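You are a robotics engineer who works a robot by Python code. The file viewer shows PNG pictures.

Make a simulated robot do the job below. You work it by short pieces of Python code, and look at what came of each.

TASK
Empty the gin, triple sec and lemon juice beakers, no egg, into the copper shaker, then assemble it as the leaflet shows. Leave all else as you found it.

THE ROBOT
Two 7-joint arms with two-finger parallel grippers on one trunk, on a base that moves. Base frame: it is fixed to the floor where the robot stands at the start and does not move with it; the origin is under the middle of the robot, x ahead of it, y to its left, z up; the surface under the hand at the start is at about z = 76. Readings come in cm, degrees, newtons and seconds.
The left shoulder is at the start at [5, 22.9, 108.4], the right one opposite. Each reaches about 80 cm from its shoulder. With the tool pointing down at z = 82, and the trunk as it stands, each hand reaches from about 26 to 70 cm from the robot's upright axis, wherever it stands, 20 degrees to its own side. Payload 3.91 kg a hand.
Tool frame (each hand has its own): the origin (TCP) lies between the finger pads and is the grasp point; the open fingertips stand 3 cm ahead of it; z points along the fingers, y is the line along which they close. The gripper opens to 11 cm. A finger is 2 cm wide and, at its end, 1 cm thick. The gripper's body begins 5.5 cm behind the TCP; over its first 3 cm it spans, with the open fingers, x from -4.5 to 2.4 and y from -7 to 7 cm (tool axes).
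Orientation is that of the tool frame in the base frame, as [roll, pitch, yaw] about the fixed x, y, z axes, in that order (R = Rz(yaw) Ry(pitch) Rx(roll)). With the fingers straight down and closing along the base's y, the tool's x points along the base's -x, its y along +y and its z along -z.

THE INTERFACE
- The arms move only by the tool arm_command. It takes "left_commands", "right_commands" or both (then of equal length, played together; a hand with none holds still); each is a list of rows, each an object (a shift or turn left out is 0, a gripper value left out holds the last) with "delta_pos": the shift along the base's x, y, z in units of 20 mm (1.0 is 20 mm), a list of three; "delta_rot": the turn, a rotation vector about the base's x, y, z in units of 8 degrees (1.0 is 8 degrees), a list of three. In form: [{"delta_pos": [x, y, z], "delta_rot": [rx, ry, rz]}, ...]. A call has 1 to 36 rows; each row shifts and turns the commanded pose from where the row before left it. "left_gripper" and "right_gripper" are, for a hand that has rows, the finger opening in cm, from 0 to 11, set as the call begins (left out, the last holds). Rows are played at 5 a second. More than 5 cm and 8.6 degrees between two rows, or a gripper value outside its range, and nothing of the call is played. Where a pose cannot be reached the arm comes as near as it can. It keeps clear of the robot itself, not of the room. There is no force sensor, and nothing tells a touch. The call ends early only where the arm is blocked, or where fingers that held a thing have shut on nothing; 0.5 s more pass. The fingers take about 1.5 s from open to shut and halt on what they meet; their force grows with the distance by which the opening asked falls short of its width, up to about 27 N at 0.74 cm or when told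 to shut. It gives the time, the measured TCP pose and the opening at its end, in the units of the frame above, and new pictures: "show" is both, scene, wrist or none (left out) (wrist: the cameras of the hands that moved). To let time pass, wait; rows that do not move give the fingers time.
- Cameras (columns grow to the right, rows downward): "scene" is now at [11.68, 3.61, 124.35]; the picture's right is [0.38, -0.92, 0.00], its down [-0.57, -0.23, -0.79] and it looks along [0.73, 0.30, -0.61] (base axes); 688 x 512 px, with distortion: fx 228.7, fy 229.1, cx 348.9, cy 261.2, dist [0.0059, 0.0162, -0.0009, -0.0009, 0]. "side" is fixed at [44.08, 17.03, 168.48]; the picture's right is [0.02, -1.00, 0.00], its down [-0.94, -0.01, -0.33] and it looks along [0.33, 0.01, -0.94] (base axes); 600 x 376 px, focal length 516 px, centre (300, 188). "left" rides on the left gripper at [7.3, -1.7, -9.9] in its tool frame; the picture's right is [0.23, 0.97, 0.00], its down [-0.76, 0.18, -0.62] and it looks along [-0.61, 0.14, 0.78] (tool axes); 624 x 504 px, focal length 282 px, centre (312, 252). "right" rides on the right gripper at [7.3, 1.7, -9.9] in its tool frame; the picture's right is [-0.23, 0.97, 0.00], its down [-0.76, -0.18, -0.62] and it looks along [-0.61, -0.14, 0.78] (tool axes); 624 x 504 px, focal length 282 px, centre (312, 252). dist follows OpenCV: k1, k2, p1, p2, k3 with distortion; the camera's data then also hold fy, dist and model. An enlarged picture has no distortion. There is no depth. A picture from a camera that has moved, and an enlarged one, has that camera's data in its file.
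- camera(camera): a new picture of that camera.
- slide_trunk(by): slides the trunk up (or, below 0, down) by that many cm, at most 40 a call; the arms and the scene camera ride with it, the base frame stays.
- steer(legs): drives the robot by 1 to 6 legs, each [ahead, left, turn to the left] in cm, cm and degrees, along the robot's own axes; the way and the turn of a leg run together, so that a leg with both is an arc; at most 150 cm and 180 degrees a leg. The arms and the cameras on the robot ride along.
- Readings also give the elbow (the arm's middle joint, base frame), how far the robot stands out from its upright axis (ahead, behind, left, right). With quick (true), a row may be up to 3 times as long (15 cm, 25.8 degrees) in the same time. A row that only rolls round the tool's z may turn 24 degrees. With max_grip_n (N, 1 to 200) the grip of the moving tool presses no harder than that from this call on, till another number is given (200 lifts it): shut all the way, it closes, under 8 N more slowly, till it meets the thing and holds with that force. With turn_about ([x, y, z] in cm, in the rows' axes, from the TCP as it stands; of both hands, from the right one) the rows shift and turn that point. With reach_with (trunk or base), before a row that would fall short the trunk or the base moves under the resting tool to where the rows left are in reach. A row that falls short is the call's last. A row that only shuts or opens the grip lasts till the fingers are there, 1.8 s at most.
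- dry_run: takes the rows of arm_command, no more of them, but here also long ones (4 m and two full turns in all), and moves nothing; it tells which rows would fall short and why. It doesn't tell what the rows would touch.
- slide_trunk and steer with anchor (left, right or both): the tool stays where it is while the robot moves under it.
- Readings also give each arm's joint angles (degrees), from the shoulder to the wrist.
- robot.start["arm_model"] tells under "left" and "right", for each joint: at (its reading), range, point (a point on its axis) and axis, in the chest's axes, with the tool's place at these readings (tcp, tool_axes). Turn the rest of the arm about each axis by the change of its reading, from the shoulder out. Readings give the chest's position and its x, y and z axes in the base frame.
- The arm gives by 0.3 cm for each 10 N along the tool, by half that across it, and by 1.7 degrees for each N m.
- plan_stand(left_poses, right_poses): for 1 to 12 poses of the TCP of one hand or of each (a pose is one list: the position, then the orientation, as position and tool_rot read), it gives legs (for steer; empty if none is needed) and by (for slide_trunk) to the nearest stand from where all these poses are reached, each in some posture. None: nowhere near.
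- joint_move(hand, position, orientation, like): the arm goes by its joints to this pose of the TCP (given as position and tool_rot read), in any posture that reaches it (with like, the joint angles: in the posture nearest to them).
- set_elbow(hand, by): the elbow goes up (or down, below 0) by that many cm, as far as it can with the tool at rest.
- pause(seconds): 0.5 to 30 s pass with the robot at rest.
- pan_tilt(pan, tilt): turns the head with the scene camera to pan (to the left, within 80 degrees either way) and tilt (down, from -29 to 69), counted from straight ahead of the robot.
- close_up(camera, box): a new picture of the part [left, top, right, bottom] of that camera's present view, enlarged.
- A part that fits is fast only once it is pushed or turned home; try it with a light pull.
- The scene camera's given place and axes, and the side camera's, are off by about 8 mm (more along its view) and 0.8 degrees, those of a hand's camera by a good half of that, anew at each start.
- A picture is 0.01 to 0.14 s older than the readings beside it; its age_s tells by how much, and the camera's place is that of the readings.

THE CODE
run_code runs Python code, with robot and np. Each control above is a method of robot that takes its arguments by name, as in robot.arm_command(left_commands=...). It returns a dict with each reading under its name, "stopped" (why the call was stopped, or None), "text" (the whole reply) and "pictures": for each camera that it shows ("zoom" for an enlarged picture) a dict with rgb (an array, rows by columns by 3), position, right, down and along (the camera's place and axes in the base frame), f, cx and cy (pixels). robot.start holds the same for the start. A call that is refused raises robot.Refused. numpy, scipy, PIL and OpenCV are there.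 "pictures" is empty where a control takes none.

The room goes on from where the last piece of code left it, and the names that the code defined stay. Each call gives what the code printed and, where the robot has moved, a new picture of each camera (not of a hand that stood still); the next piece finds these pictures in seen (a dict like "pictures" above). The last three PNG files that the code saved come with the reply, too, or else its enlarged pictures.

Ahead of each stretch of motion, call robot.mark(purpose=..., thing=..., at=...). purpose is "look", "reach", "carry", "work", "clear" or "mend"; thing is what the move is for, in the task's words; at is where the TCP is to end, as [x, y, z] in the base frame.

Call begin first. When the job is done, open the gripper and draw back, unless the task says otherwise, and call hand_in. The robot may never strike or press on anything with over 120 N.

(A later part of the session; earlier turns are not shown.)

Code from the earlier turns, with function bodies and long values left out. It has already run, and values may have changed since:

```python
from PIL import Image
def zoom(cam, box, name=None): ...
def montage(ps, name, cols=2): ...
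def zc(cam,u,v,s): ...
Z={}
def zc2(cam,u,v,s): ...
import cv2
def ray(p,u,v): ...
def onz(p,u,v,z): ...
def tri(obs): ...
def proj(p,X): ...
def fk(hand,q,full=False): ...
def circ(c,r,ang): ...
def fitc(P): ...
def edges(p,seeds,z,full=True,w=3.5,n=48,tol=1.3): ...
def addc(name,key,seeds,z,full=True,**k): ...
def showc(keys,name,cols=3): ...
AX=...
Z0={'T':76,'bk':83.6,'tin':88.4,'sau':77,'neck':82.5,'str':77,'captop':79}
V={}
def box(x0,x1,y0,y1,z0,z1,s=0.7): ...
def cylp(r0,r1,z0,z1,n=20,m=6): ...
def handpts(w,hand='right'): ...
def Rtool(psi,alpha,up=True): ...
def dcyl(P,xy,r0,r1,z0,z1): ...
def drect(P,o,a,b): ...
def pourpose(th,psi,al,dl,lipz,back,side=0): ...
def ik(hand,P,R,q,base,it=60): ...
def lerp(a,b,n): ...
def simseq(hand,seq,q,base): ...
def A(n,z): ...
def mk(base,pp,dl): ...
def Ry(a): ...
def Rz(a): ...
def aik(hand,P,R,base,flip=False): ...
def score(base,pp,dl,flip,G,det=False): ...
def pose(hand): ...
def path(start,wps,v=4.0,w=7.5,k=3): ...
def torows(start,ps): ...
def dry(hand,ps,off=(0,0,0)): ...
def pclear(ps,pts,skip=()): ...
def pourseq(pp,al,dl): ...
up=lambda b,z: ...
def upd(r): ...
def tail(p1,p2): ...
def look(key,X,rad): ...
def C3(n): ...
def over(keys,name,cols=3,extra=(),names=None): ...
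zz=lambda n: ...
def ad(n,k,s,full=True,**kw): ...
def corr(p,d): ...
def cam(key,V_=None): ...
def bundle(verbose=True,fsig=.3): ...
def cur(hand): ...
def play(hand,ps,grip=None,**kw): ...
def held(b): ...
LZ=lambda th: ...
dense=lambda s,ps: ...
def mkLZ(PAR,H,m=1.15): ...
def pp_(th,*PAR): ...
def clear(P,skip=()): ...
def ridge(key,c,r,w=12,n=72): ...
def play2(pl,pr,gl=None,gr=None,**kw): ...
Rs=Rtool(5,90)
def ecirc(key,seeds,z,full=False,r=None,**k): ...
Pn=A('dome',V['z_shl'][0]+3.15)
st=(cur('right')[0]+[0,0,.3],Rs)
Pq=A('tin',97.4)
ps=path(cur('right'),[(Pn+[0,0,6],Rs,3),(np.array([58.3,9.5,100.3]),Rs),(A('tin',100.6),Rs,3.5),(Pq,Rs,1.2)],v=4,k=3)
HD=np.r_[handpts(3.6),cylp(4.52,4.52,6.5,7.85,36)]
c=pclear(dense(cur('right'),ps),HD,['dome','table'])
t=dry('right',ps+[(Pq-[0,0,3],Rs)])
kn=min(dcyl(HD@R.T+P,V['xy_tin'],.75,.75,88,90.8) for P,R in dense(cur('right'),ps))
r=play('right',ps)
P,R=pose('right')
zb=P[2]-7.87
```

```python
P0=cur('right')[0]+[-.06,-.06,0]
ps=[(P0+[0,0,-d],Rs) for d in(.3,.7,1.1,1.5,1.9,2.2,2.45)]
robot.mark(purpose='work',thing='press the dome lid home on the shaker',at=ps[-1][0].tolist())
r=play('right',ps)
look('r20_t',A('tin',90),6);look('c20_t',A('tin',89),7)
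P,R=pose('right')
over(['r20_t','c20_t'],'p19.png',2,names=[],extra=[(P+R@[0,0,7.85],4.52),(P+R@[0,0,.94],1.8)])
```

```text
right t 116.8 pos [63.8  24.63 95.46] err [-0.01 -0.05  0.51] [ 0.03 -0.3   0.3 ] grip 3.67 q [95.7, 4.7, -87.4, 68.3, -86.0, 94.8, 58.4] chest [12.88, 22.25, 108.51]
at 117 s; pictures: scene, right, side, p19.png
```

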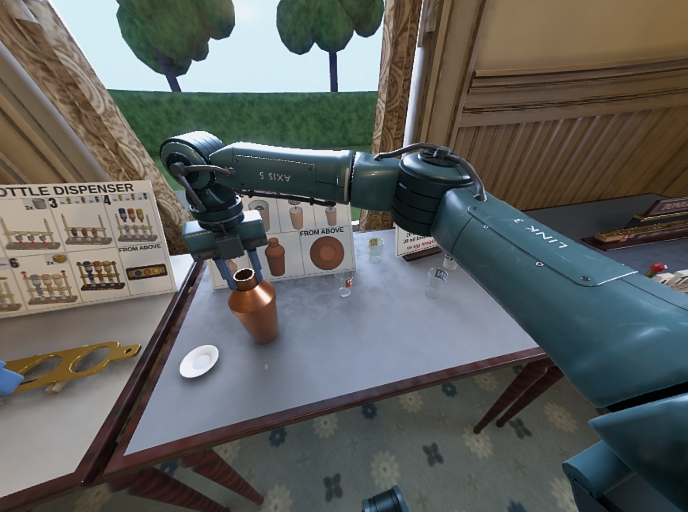

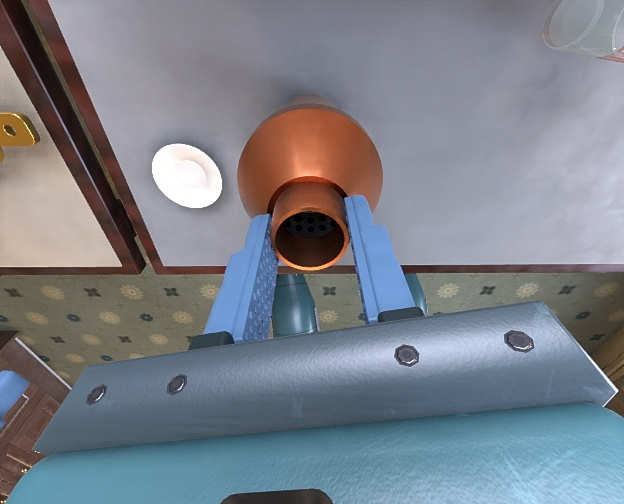

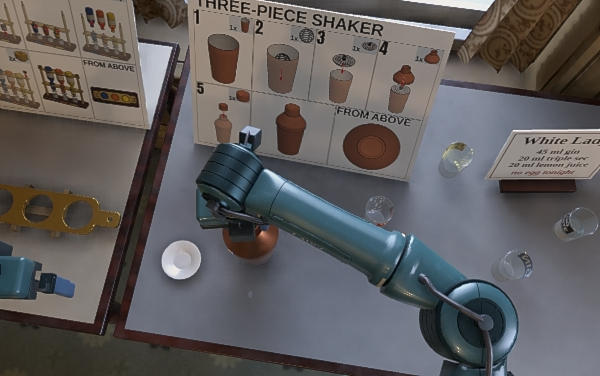

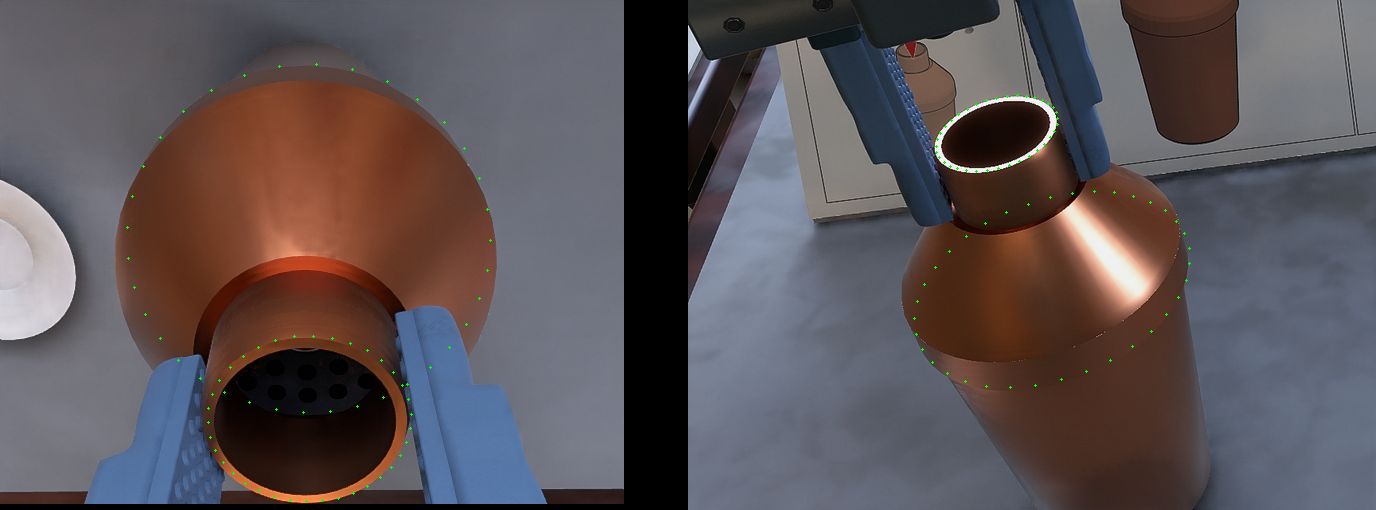

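```python
look('c20_b',A('tin',77),4)
ps=[(P0+[0,0,-d],Rs) for d in(2.75,3.0,3.15)]
robot.mark(purpose='work',thing='press the dome lid home on the shaker',at=ps[-1][0].tolist())
r=play('right',ps);zp=pose('right')[0][2]
look('c21_t',A('tin',89),7)
z0=cur('right')[0][2];ps=[(np.r_[P0[:2],z],Rs) for z in np.linspace(z0,zp+.65,5)[1:]]
robot.mark(purpose='work',thing='light pull on the dome lid',at=ps[-1][0].tolist())
r=play('right',ps)
look('c22_t',A('tin',89),7);look('c22_b',A('tin',77),4)
over(['c21_t','c22_t','c20_b','c22_b'],'p20.png',2,names=['tinbot'],extra=[(A('tin',87.6),4.52)])
```

```text
right t 117.6 pos [63.72 24.85 95.24] err [-0.09  0.17  0.99] [ 0.04 -0.4   0.1 ] grip 3.67 q [95.6, 4.6, -87.5, 68.1, -86.2, 94.6, 58.4] chest [12.63, 22.39, 108.46]
time_s: 117.6
left_position: [53.37, 55.77, 96.61]
left_tool_rot: [179.9, 0.0, 179.8]
left_grip_width: 11.0
left_joint angles: [-29.5, 123.9, 26.5, 111.4, 115.2, -73.3, 34.0]
left_elbow: [28.68, 70.33, 123.41]
right_position: [63.72, 24.85, 95.24]
right_tool_rot: [-180.0, -0.4, 5.1]
right_grip_width: 3.67
right_joint angles: [95.6, 4.6, -87.5, 68.1, -86.2, 94.6, 58.4]
right_elbow: [48.68, -0.98, 111.59]
right joints allow a turn about the tool's z of: [110.0, -230.0]
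trunk travel left (down, up): [-30.4, 19.9]
robot x, y, heading: [12.81, 22.32, 0.2]
stands out: [60.9, 29.5, 55.6, 29.5]
chest position: [12.63, 22.39, 108.46]
chest axes: [[1.0, -0.0039, 0.002], [0.0039, 1.0, 0.0002], [-0.002, -0.0002, 1.0]]
head pan, tilt: [-20.0, 37.9]
right t 118.8 pos [63.77 24.79 95.75] err [-0.04  0.11 -0.14] [-0.18 -0.22  0.3 ] grip 3.67 q [96.1, 4.4, -87.3, 67.6, -85.7, 95.3, 58.0] chest [12.9, 22.3, 108.43]
at 119 s; pictures: scene, right, side, p20.png
```

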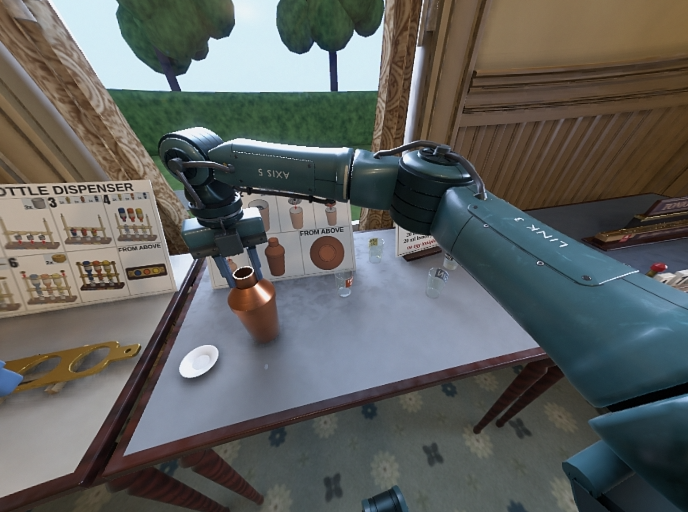

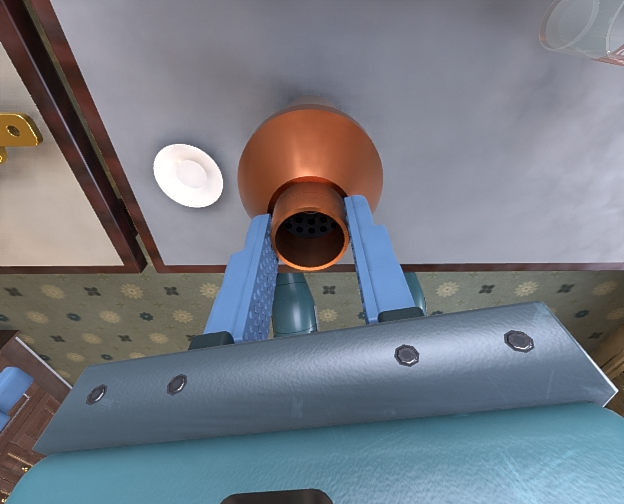

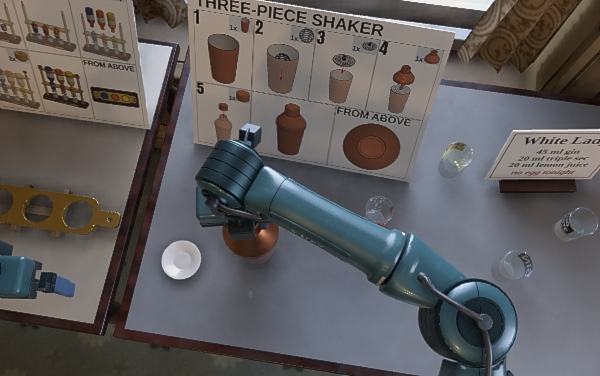

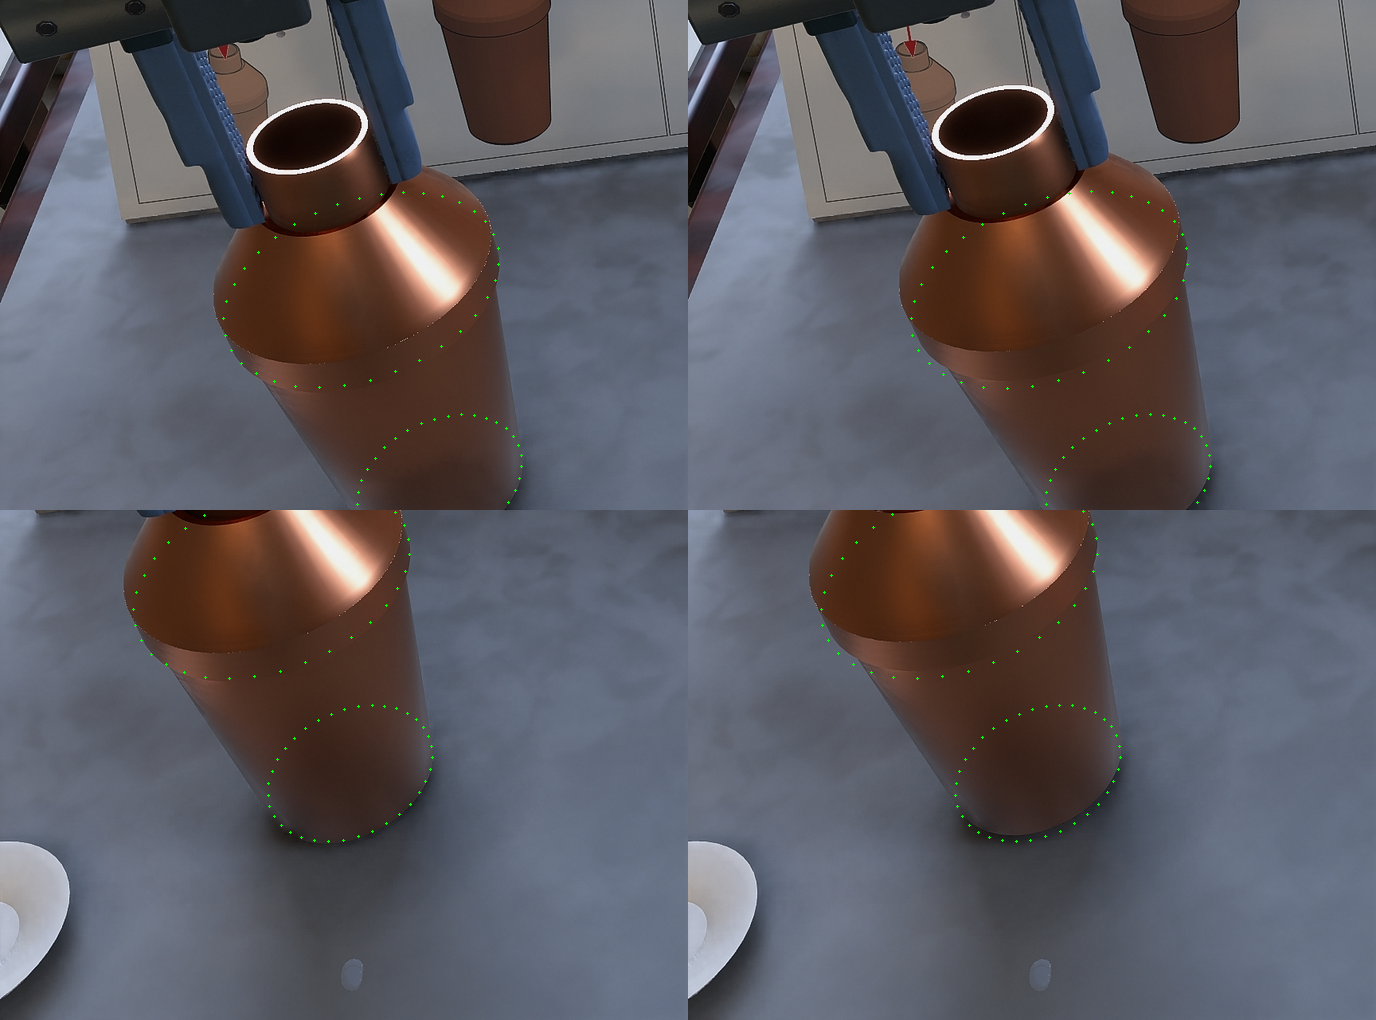

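```python
st=(np.r_[P0[:2],zp+.03],Rs)
Pc=A('cap',V['z_T'][0]+3.45)
ps=path(st,[(A('tin',99.8),Rs,2.2),(np.array([52,-37,91.5]),Rs),(A('cap',87),Rs),(A('cap',84),Rs,2.5)],v=4.6,k=2)
c=pclear(dense(ps[1],ps[2:])+[(Pc,Rs)],handpts(7));t=dry('right',ps+[(Pc,Rs)]);print(len(ps),c,t,[p[0].round(1) for p in ps[:5]])
assert t.startswith('every')
robot.mark(purpose='carry',thing='shaker back onto the table',at=st[0].tolist())
r=play('right',[(st[0]+[0,0,.3],Rs),st])
robot.mark(purpose='clear',thing='dome lid',at=A('tin',99.8).tolist())
r=play('right',[st],7)
robot.mark(purpose='reach',thing='cap of the shaker',at=Pc.tolist())
r=play('right',ps)
look('r23_c',A('cap',77.5),4);look('s_t7',A('tin',91),5.5);look('c23_t',A('tin',87),10);look('c23_c',A('cap',79),4)
over(['r23_c','s_t7','c23_t','c23_c'],'p21.png',2,names=['captop','capbot','tinbot'],extra=[(A('tin',94.4),1.8)])
```

```text
22 [('table', 0.5), ('cap', 1.3), ('str', 5.8), ('tin', 6.3)] every row is in reach [array([63.8, 24.7, 95.8]), array([63.8, 24.7, 97.4]), array([63.7, 23.9, 99. ]), array([63.2, 21. , 99.3]), array([62.3, 16.8, 98.7])]
right t 120.7 pos [63.85 24.73 95.42] err [0.04 0.05 0.15] [ 0.03 -0.3   0.3 ] grip 3.67 q [95.7, 4.5, -87.5, 68.1, -86.1, 94.8, 58.3] chest [12.85, 22.3, 108.46]
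right t 121.7 pos [63.86 24.66 95.37] err [ 0.05 -0.02  0.1 ] [ 0.02 -0.2   0.3 ] grip 6.96 q [95.6, 4.6, -87.5, 68.1, -86.1, 94.7, 58.3] chest [12.87, 22.3, 108.44]
right t 126.6 pos [ 50.5  -45.44  83.8 ] err [-0.02  0.24 -0.2 ] [ 0.12 -0.19  0.3 ] grip 6.96 q [77.1, 80.8, -85.8, 55.6, -86.8, 81.6, -31.1] chest [12.89, 22.36, 108.52]
at 127 s; pictures: scene, right, side, p21.png
```

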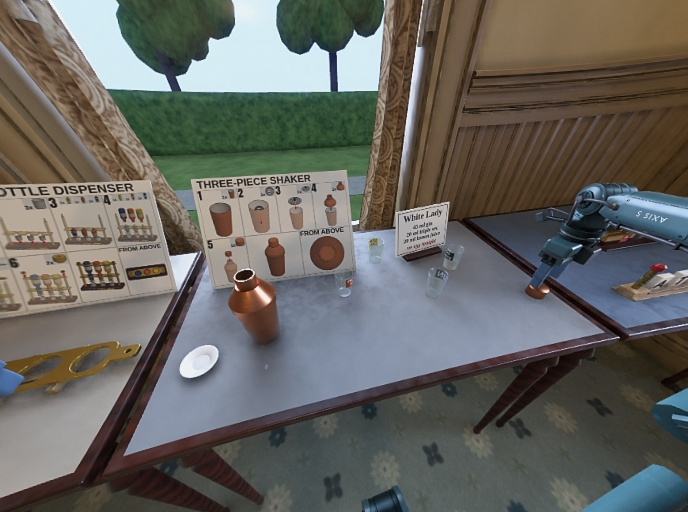

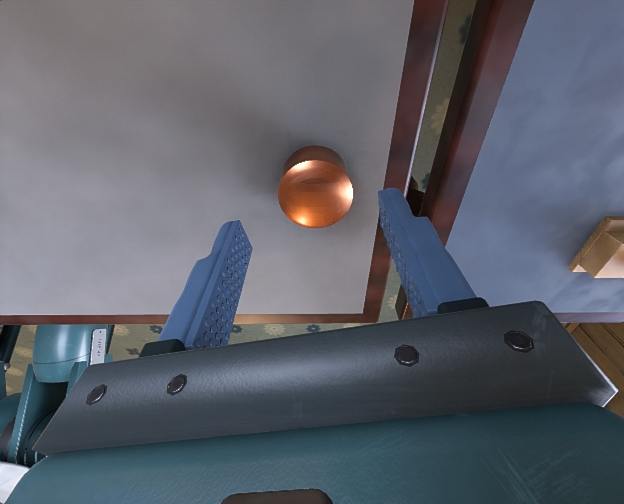

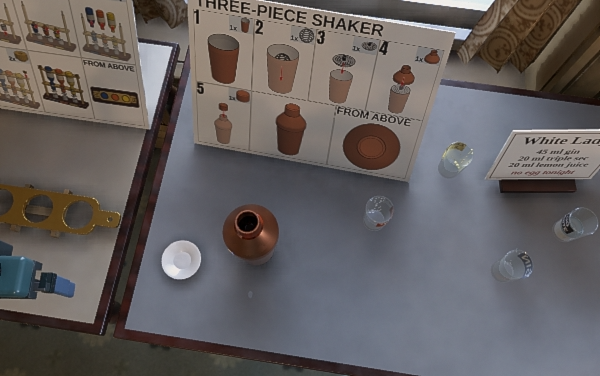

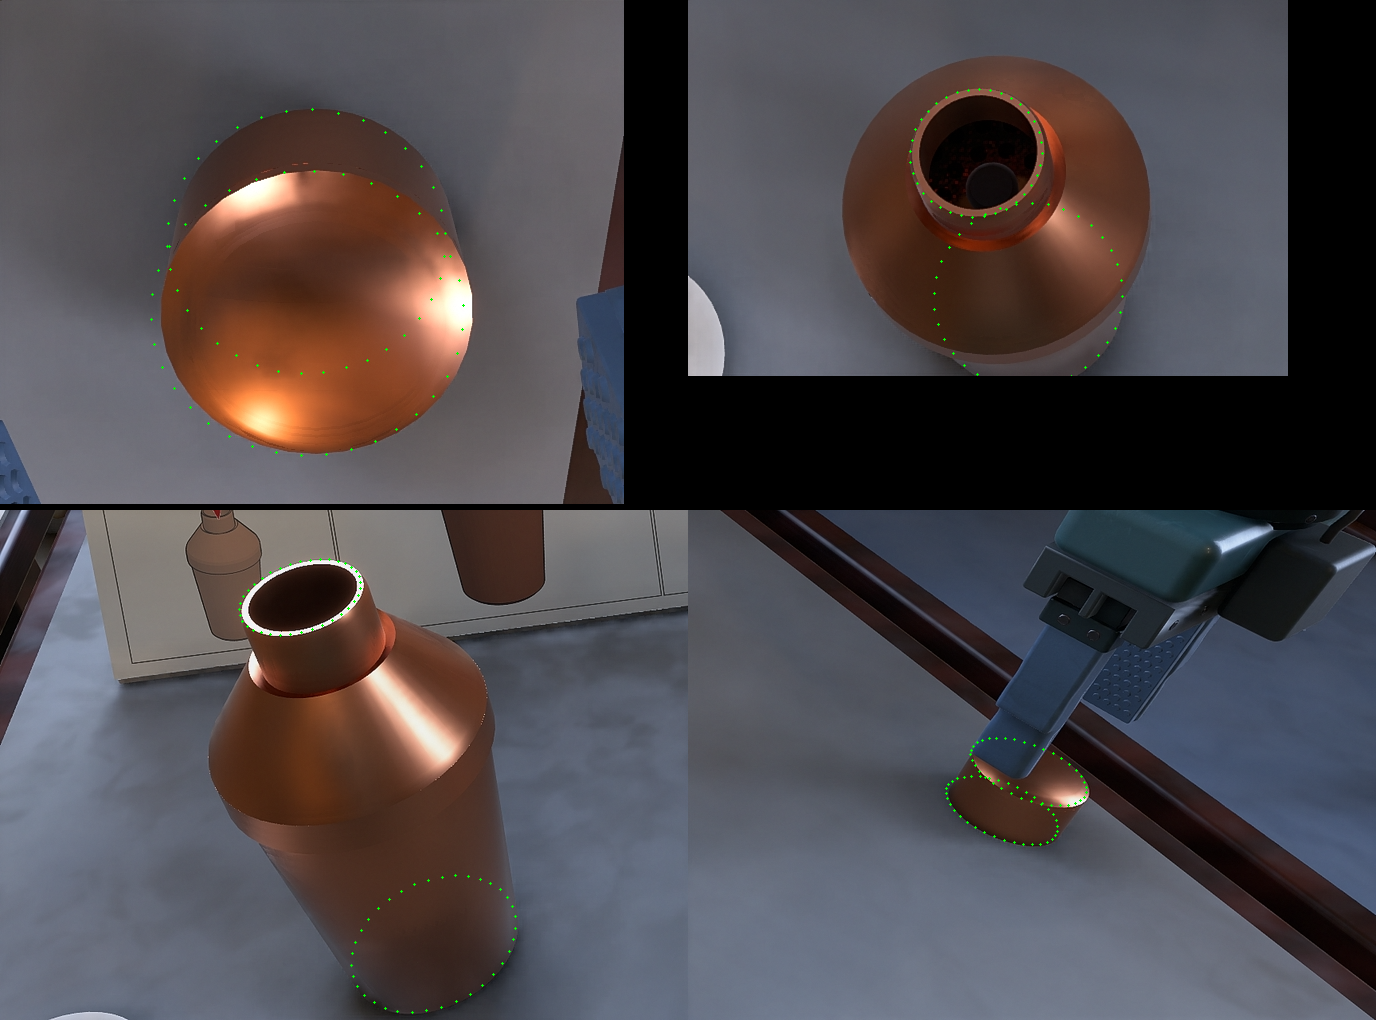

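```python
_,cc,_=ecirc('r23_c',[(161,310),(316,171),(473,310),(317,454)],78.7,True,r=2.2,w=3)
_,cn,_=ecirc('s_t7',[(225,153),(292,89),(357,152),(290,217)],94.4,True,r=1.8,w=2.5)
_,cn2,_=ecirc('c23_t',[(241,103),(320,50),(364,73),(280,126)],94.4,True,r=1.8,w=2.5)
P,R=pose('right');Pcam=Z['r23_c']['position']-R@[7.3,1.7,-9.9];rel=cc-Pcam;print(Pcam,rel)
Pc2=np.r_[cur('right')[0][:2]+np.clip(rel[:2]-[0.04,.1],-.3,.3),Pc[2]]
robot.mark(purpose='reach',thing='cap of the shaker',at=Pc2.tolist())
r=play('right',path(cur('right'),[(Pc2,Rs)],v=1.6,k=2))
r=play('right',[cur('right')],0);zc_=pose('right')[0][2]-V['z_T'][0]
assert 4.0<r['right_grip_width']<4.7
Pq=np.r_[cn[:2],94.4+.8+3.45]
ps=path(cur('right'),[(Pc2+[0,0,6],Rs,3),(np.array([53,-30,93]),Rs),(Pq+[-.3,-2,2.6],Rs),(Pq+[0,0,1.6],Rs,2.5),(Pq,Rs,1.2)],v=4.6,k=3)
HK=np.r_[handpts(4.4),cylp(2.2,2.2,1,3.45,36)];dn=dense(cur('right'),ps)
c=pclear(dn,HK,['cap','table','dome','str']);t=dry('right',ps+[(Pq-[0,0,4],Rs)]);kn=min(dcyl(HK@R.T+P,V['xy_tin'],1.85,1.85,88,94.4) for P,R in dn);print(len(ps),c,t,kn)
assert c[0][1]>=0.8 and t.startswith('every') and kn>.7
robot.mark(purpose='carry',thing='cap onto the shaker',at=(Pq-[0,0,3]).tolist())
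r=play('right',ps)
look('r24_t',A('tin',95),4.2);look('c24_t',A('tin',95),4);look('s_t8',A('tin',94),5)
P,R=pose('right')
over(['r24_t','c24_t'],'p22.png',2,names=[],extra=[(P+R@[0,0,3.45],2.2),(P+R@[0,0,.97],2.2),(cn,1.8),(cn-[0,0,2.21],2.25)])
```

```text
r23_c 48 [ 50.52 -45.81  78.7 ] 2.176 [ 50.52 -45.81]
s_t7 45 [63.89 24.68 94.4 ] 1.803 [63.89 24.68]
c23_t 48 [63.8  24.66 94.4 ] 1.809 [63.8  24.66]
[ 50.36 -45.6   83.97] [ 0.16 -0.21 -5.27]
right t 127.9 pos [ 50.57 -46.05  79.65] err [-0.07 -0.07 -0.02] [-0.08 -0.21  0.2 ] grip 6.96 q [71.2, 77.6, -87.1, 50.4, -83.1, 75.4, -33.6] chest [12.89, 22.36, 108.52]
right t 129.2 pos [ 50.58 -46.    79.65] err [-0.06 -0.02 -0.02] [-0.07 -0.31  0.3 ] grip 4.27 q [71.2, 77.6, -87.1, 50.6, -83.1, 75.4, -33.5] chest [12.89, 22.36, 108.52]
23 [('tin', 6.6), ('gin', 7.4), ('egg', 11.6), ('trip', 12.2)] every row is in reach 0.8517977405517437
right t 134.2 pos [63.69 24.82 98.67] err [-0.2   0.14  0.02] [-0.07 -0.31  0.3 ] grip 4.27 q [98.1, 3.8, -84.7, 66.3, -85.1, 98.4, 57.8] chest [12.89, 22.36, 108.49]
at 134 s; pictures: scene, right, side, p22.png
```

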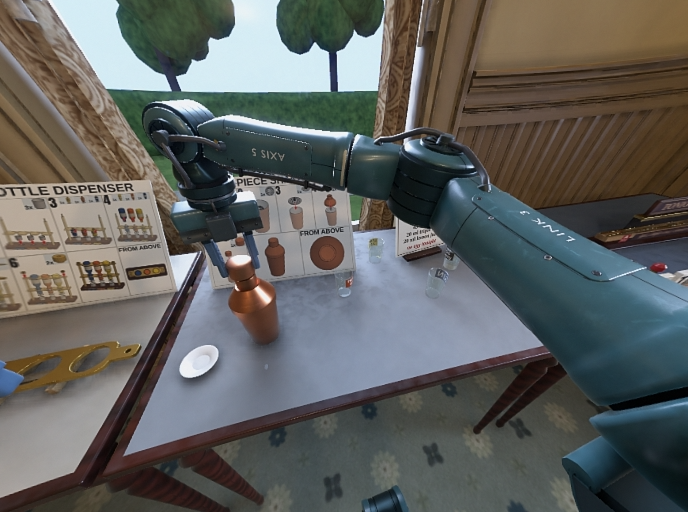

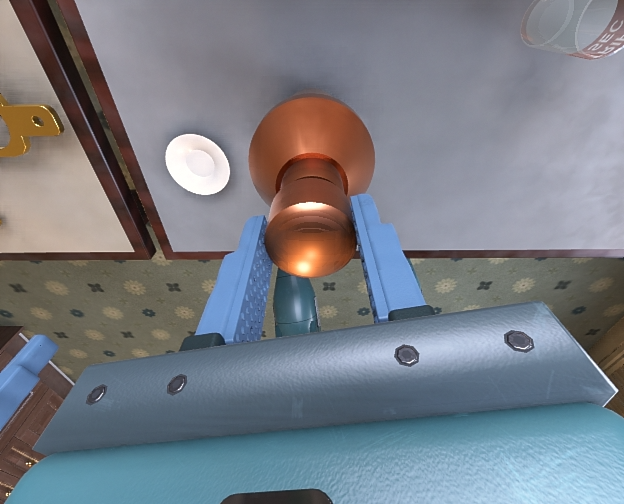

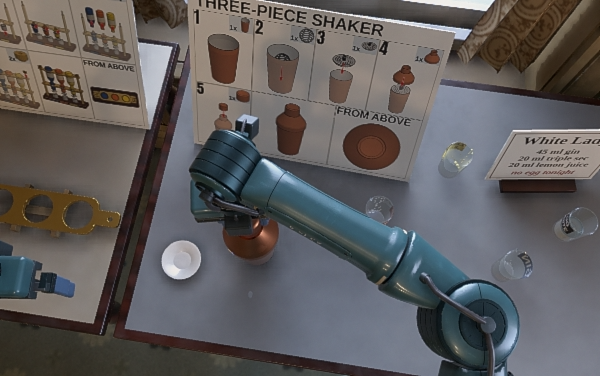

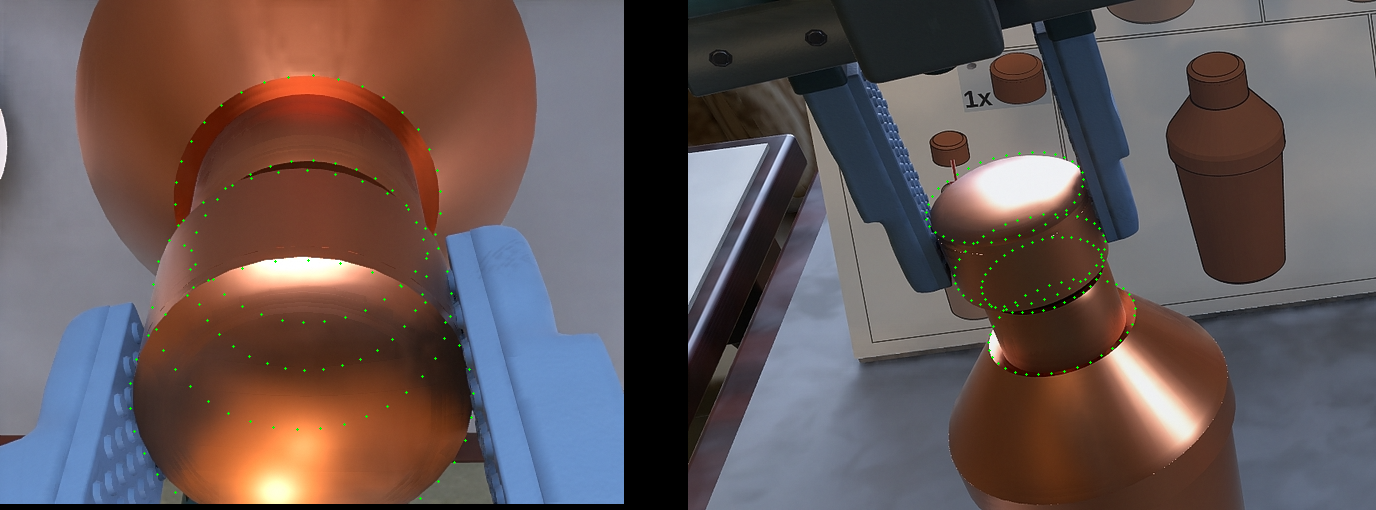

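```python
a=ecirc('r24_t',[(174,215),(190,140),(240,94),(305,75),(380,97),(425,145),(439,205)],92.19,r=2.25,w=3)
a=ecirc('c24_t',[(301,350),(315,370),(350,377),(410,358),(443,325),(447,305)],92.19,r=2.25,w=2.5)
for zb in(95.0,95.1,95.2):
    a=ecirc('r24_t',[(165,480),(133,395),(180,305),(303,257),(420,300),(472,390),(440,480)],zb+2.48,r=2.19,w=3)
    a=ecirc('r24_t',[(185,225),(240,184),(303,169),(370,185),(420,228)],zb,r=2.19,w=3)
    a=ecirc('c24_t',[(272,293),(288,308),(320,313),(370,298),(405,272),(416,245)],zb,r=2.19,w=2.5)
im=Z['c24_t']['rgb'][130:400,200:480];Image.fromarray(cv2.resize(im,None,fx=3,fy=3,interpolation=cv2.INTER_CUBIC)).save('p23.png')
```

```text
r24_t 48 [63.9  24.71 92.19] 2.245 [63.89 24.71]
c24_t 48 [63.78 24.67 92.19] 2.251 [63.78 24.67]
r24_t 43 [63.59 24.82 97.48] 2.219 [63.62 24.81]
r24_t 42 [63.65 24.81 95.  ] 2.201 [63.66 24.81]
c24_t 45 [63.71 24.77 95.  ] 2.197 [63.7  24.77]
r24_t 43 [63.66 24.81 97.58] 2.198 [63.67 24.8 ]
r24_t 42 [63.71 24.81 95.1 ] 2.184 [63.7 24.8]
c24_t 45 [63.57 24.75 95.1 ] 2.189 [63.58 24.75]
r24_t 43 [63.74 24.8  97.68] 2.178 [63.73 24.79]
r24_t 42 [63.77 24.8  95.2 ] 2.167 [63.74 24.8 ]
c24_t 45 [63.44 24.72 95.2 ] 2.182 [63.45 24.72]
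at 134 s; pictures: p23.png
```

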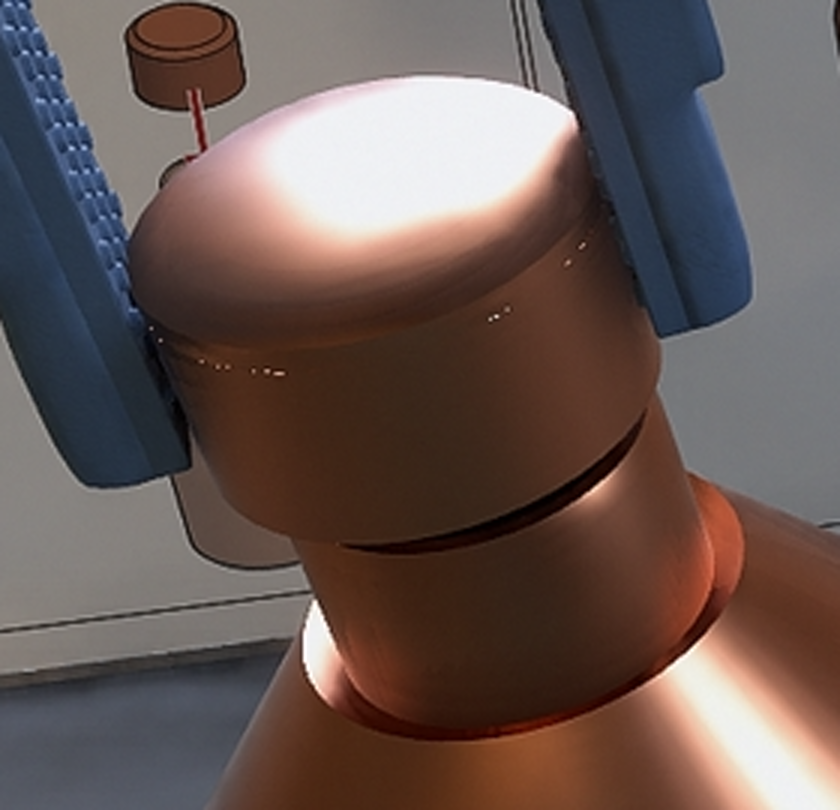

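```python
P0=cur('right')[0]+[.2,-.09,0]
ps=[(P0+[0,0,-d],Rs) for d in(.15,.45,.85,1.3,1.8,2.3,2.7,3.0,3.2)]
robot.mark(purpose='work',thing='press the cap home on the shaker',at=ps[-1][0].tolist())
r=play('right',ps)
look('r25_t',A('tin',93),4.2);look('c25_t',A('tin',93),4)
over(['r25_t','c25_t'],'p24.png',2,names=[],extra=[(cn-[0,0,2.21],2.25)])
```

```text
right t 136.2 pos [64.11 24.67 95.95] err [0.02 0.08 0.5 ] [ 0.04 -0.4   0.3 ] grip 4.27 q [95.4, 4.3, -86.2, 67.1, -86.8, 95.8, 57.6] chest [12.75, 22.31, 108.63]
at 136 s; pictures: scene, right, side, p24.png
```

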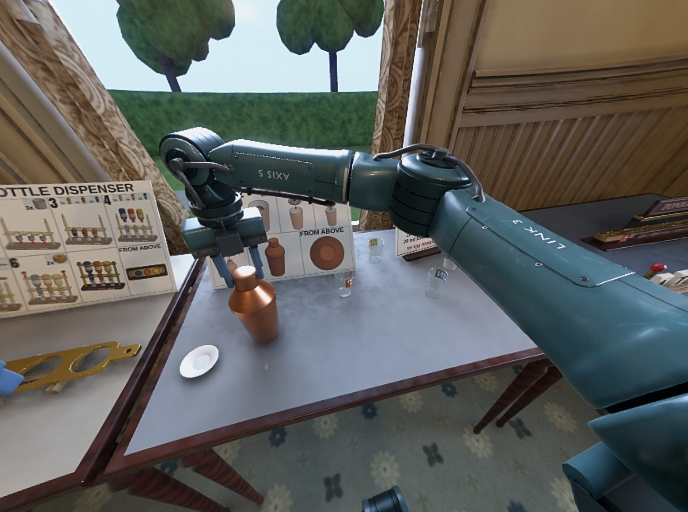

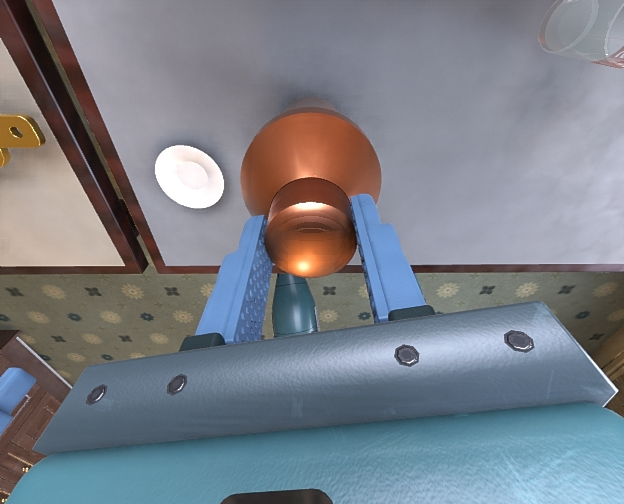

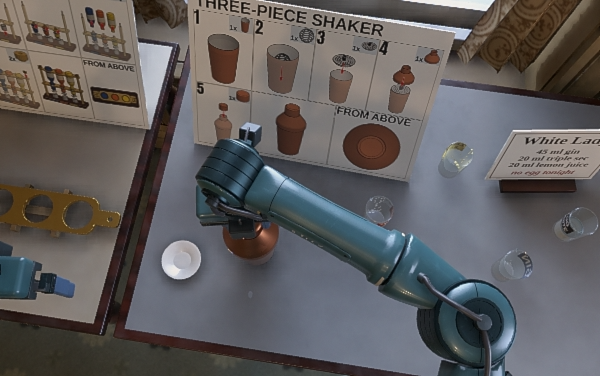

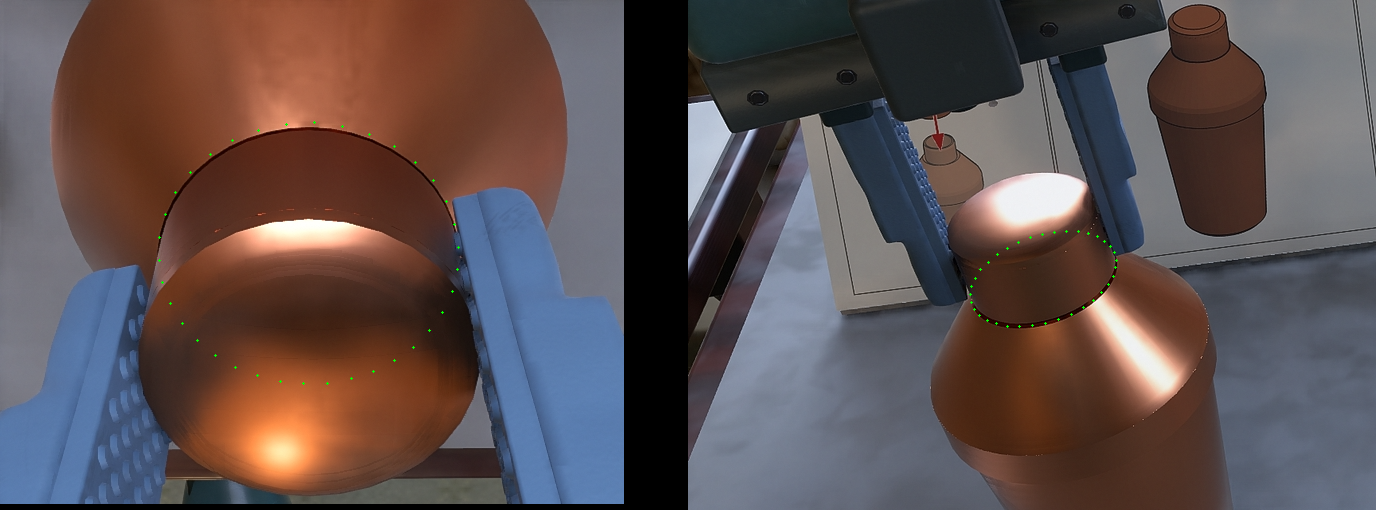

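```python
look('c25_b',A('tin',77),4)
ps=[(P0+[0,0,-d],Rs) for d in(3.5,3.75,3.9)]
robot.mark(purpose='work',thing='press the cap home on the shaker',at=ps[-1][0].tolist())
r=play('right',ps);zp=pose('right')[0][2]
look('c26_t',A('tin',93),4)
z0=cur('right')[0][2];ps=[(np.r_[P0[:2],z],Rs) for z in np.linspace(z0,zp+.65,5)[1:]]
robot.mark(purpose='work',thing='light pull on the cap',at=ps[-1][0].tolist())
r=play('right',ps)
look('c27_t',A('tin',93),4);look('c27_b',A('tin',77),4)
over(['c26_t','c27_t','c25_b','c27_b'],'p25.png',2,names=['tinbot'])
```

```text
right t 136.9 pos [63.95 24.62 95.75] err [-0.14  0.03  1.  ] [ 0.04 -0.4   0.2 ] grip 4.27 q [95.3, 4.3, -86.3, 67.2, -86.9, 95.6, 57.7] chest [12.69, 22.32, 108.49]
time_s: 136.9
left_position: [53.37, 55.75, 96.55]
left_tool_rot: [179.9, 0.0, 179.8]
left_grip_width: 11.0
left_joint angles: [-29.6, 123.9, 26.5, 111.5, 115.2, -73.2, 34.0]
left_elbow: [28.68, 70.33, 123.41]
right_position: [63.95, 24.62, 95.75]
right_tool_rot: [180.0, -0.4, 5.2]
right_grip_width: 4.27
right_joint angles: [95.3, 4.3, -86.3, 67.2, -86.9, 95.6, 57.7]
right_elbow: [48.52, -1.2, 111.62]
right joints allow a turn about the tool's z of: [110.0, -230.0]
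trunk travel left (down, up): [-30.5, 19.8]
robot x, y, heading: [12.81, 22.32, 0.2]
stands out: [61.2, 29.5, 55.6, 29.5]
chest position: [12.69, 22.32, 108.49]
chest axes: [[1.0, -0.0039, 0.0017], [0.0039, 1.0, 0.0001], [-0.0017, -0.0001, 1.0]]
head pan, tilt: [-20.0, 37.9]
right t 138.1 pos [64.32 24.68 96.2 ] err [ 0.23  0.09 -0.2 ] [-0.08 -0.21  0.3 ] grip 4.27 q [95.9, 4.2, -86.1, 66.8, -86.5, 96.3, 57.5] chest [12.86, 22.31, 108.57]
at 138 s; pictures: scene, right, side, p25.png
```

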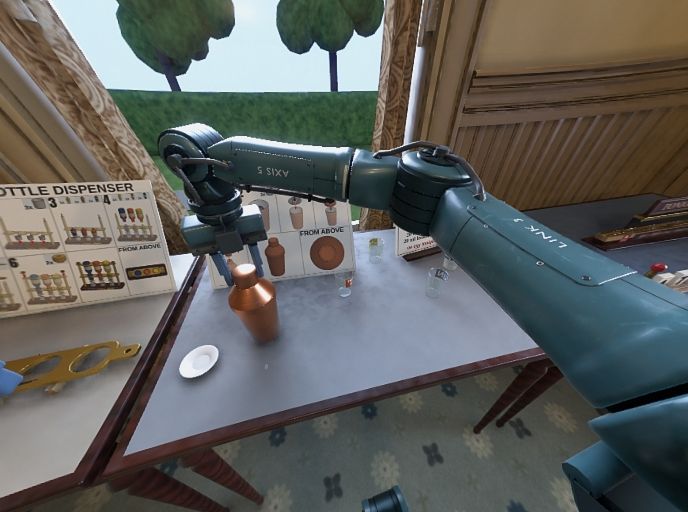

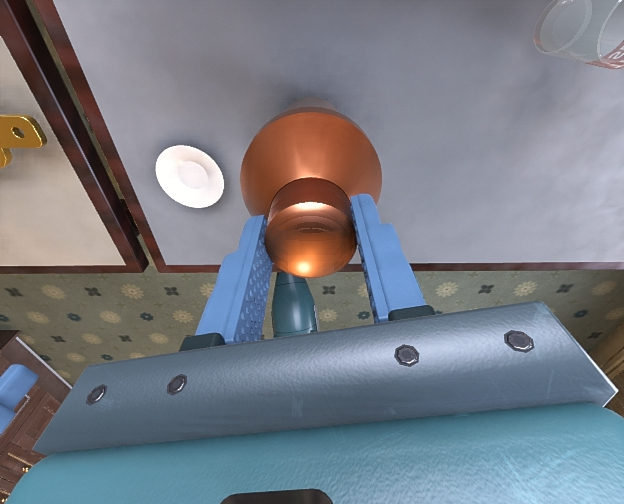

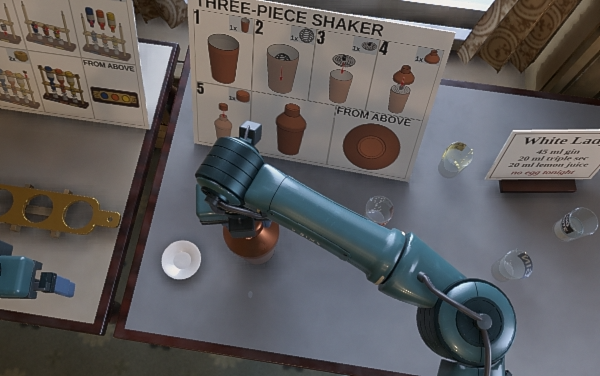

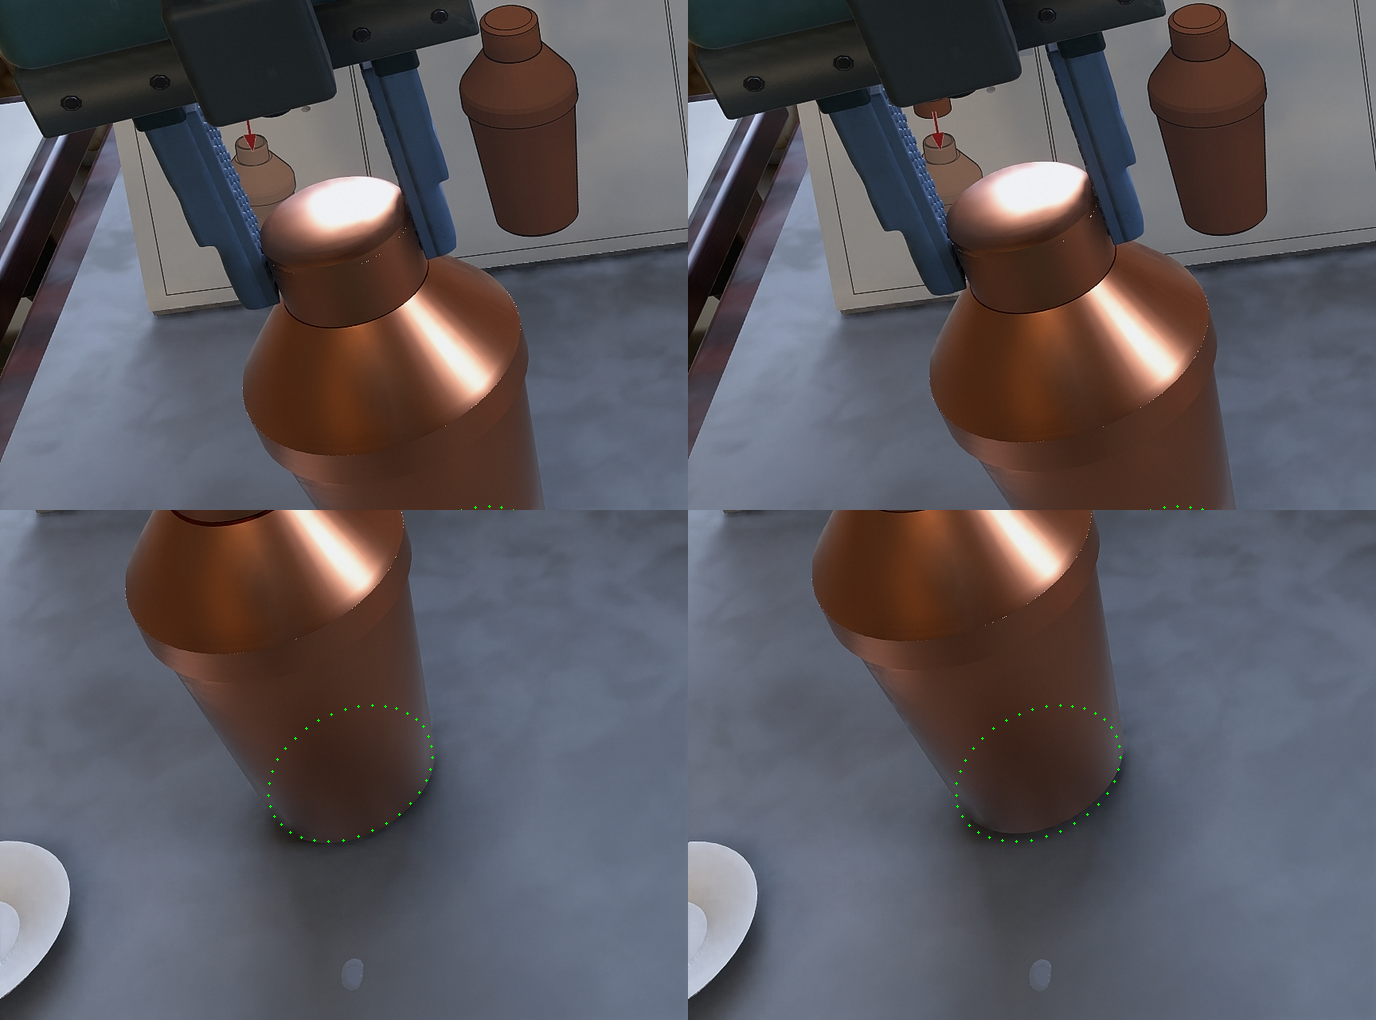

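```python
st=(np.r_[P0[:2],zp+.03],Rs);Pend=np.array([50,3,103.])
ps=path(st,[(st[0]+[0,0,5.5],Rs,2.2),(Pend,Rs)],v=4,k=2)
t=dry('right',ps);print(t);assert t.startswith('every')
robot.mark(purpose='carry',thing='shaker back onto the table',at=st[0].tolist())
r=play('right',[(st[0]+[0,0,.3],Rs),st])
robot.mark(purpose='clear',thing='assembled shaker',at=Pend.tolist())
r=play('right',[st],8)
r=play('right',ps,11)
look('c28_t',A('tin',86),11);look('c28_b',[70,-14,80],17);look('s_f1',[62,31,80],11);look('s_f2',[71,-14,80],17)
over(['c28_t','c28_b','s_f1','s_f2'],'p26.png',2,names=['gin','trip','lem','egg','sau'])
```

```text
every row is in reach
right t 138.8 pos [63.96 24.62 95.7 ] err [-0.13  0.03 -0.08] [ 0.03 -0.3   0.3 ] grip 4.27 q [95.4, 4.5, -86.3, 67.6, -86.9, 95.7, 57.9] chest [12.84, 22.3, 108.59]
right t 139.8 pos [63.98 24.62 95.66] err [-0.11  0.03 -0.12] [ 0.03 -0.3   0.3 ] grip 7.99 q [95.4, 4.5, -86.3, 67.6, -86.9, 95.7, 57.9] chest [12.84, 22.3, 108.58]
right t 142.4 pos [ 49.95   3.1  102.83] err [-0.05  0.1  -0.17] [ 0.05 -0.5   0.4 ] grip 10.96 q [104.8, 51.0, -80.6, 118.1, -71.9, 103.5, 64.4] chest [12.84, 22.3, 108.56]
at 142 s; pictures: scene, right, side, p26.png
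```

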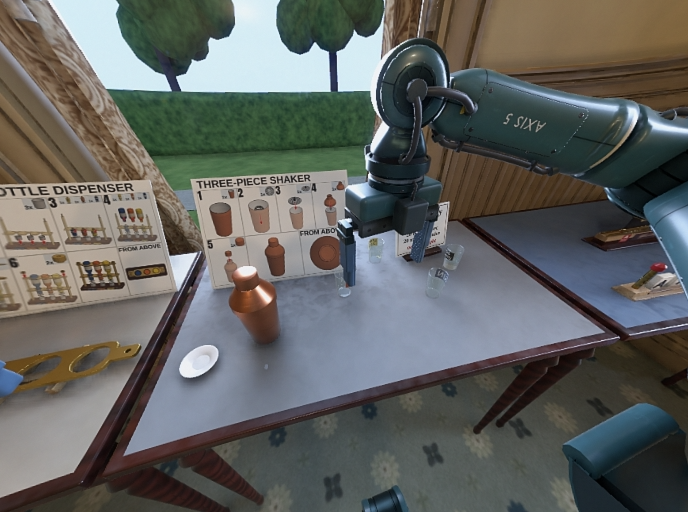

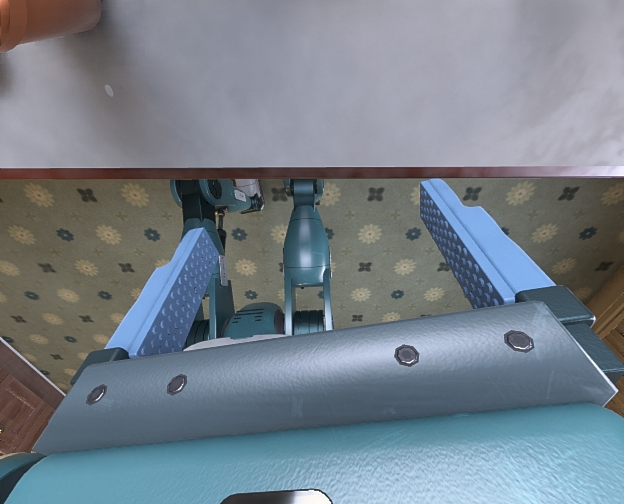

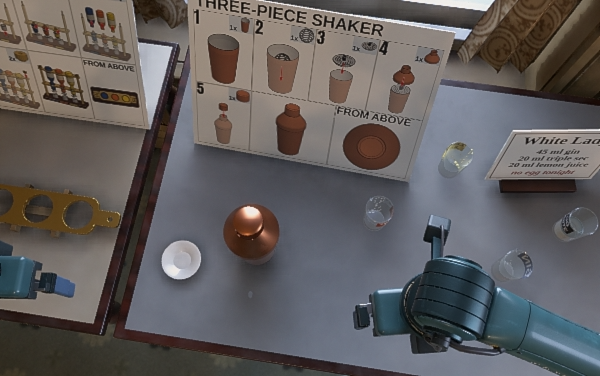

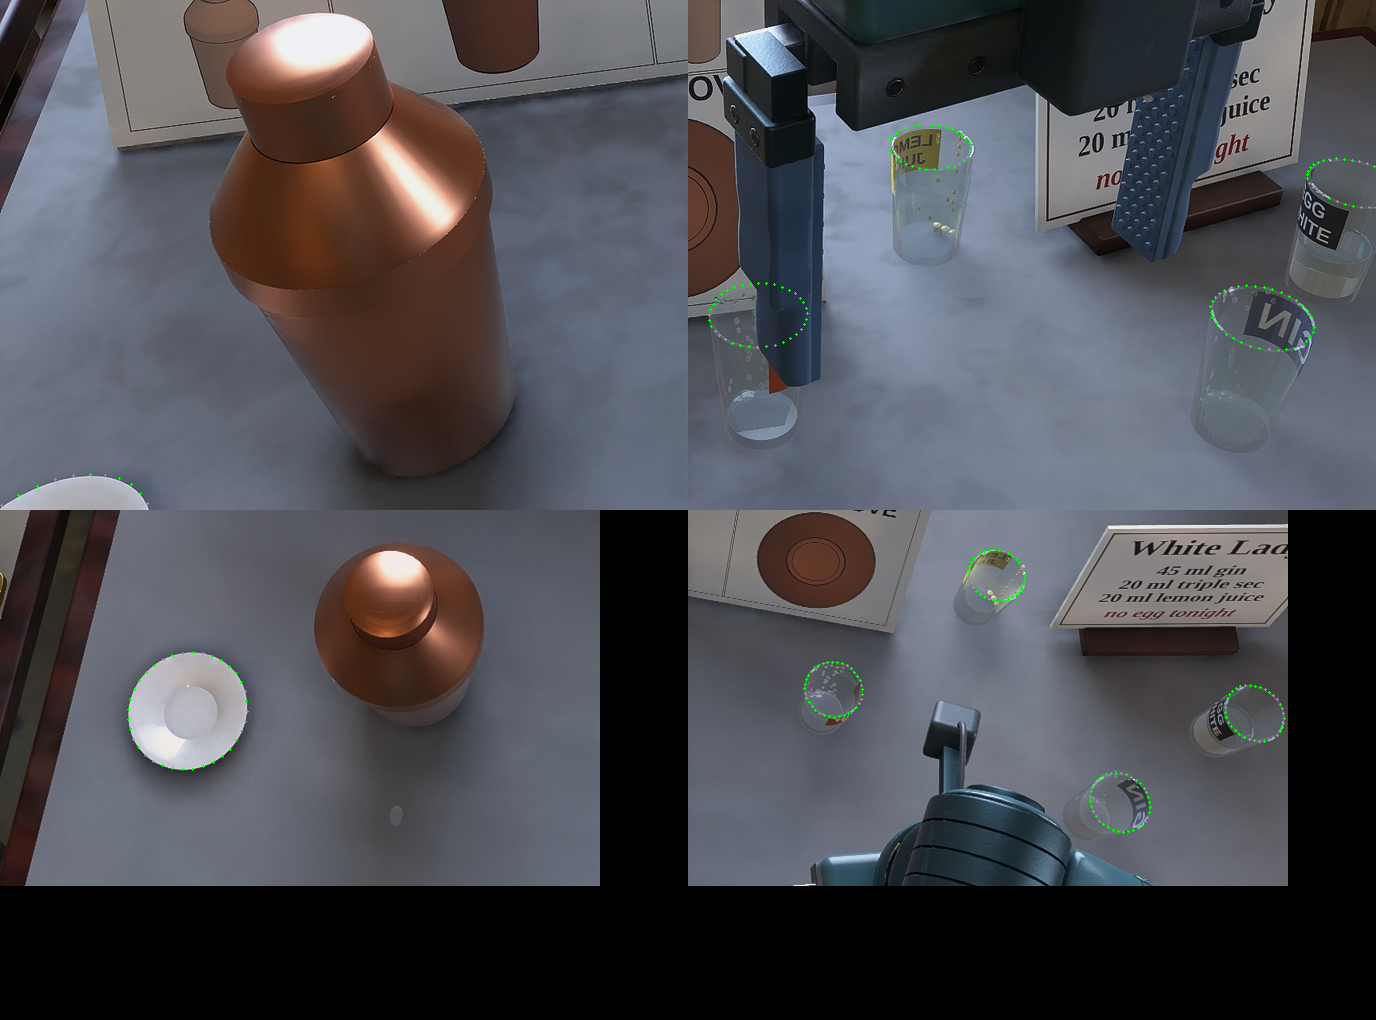

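```python
look('c28_1',A('trip',78),2);look('c28_2',[64,-25,79],2);look('s_f3',A('trip',79),2);look('s_f4',A('lem',79),2)
montage([Z[k] for k in('c28_1','c28_2','s_f3','s_f4')],'p27.png',2)
```

```text
at 142 s; pictures: p27.png
```

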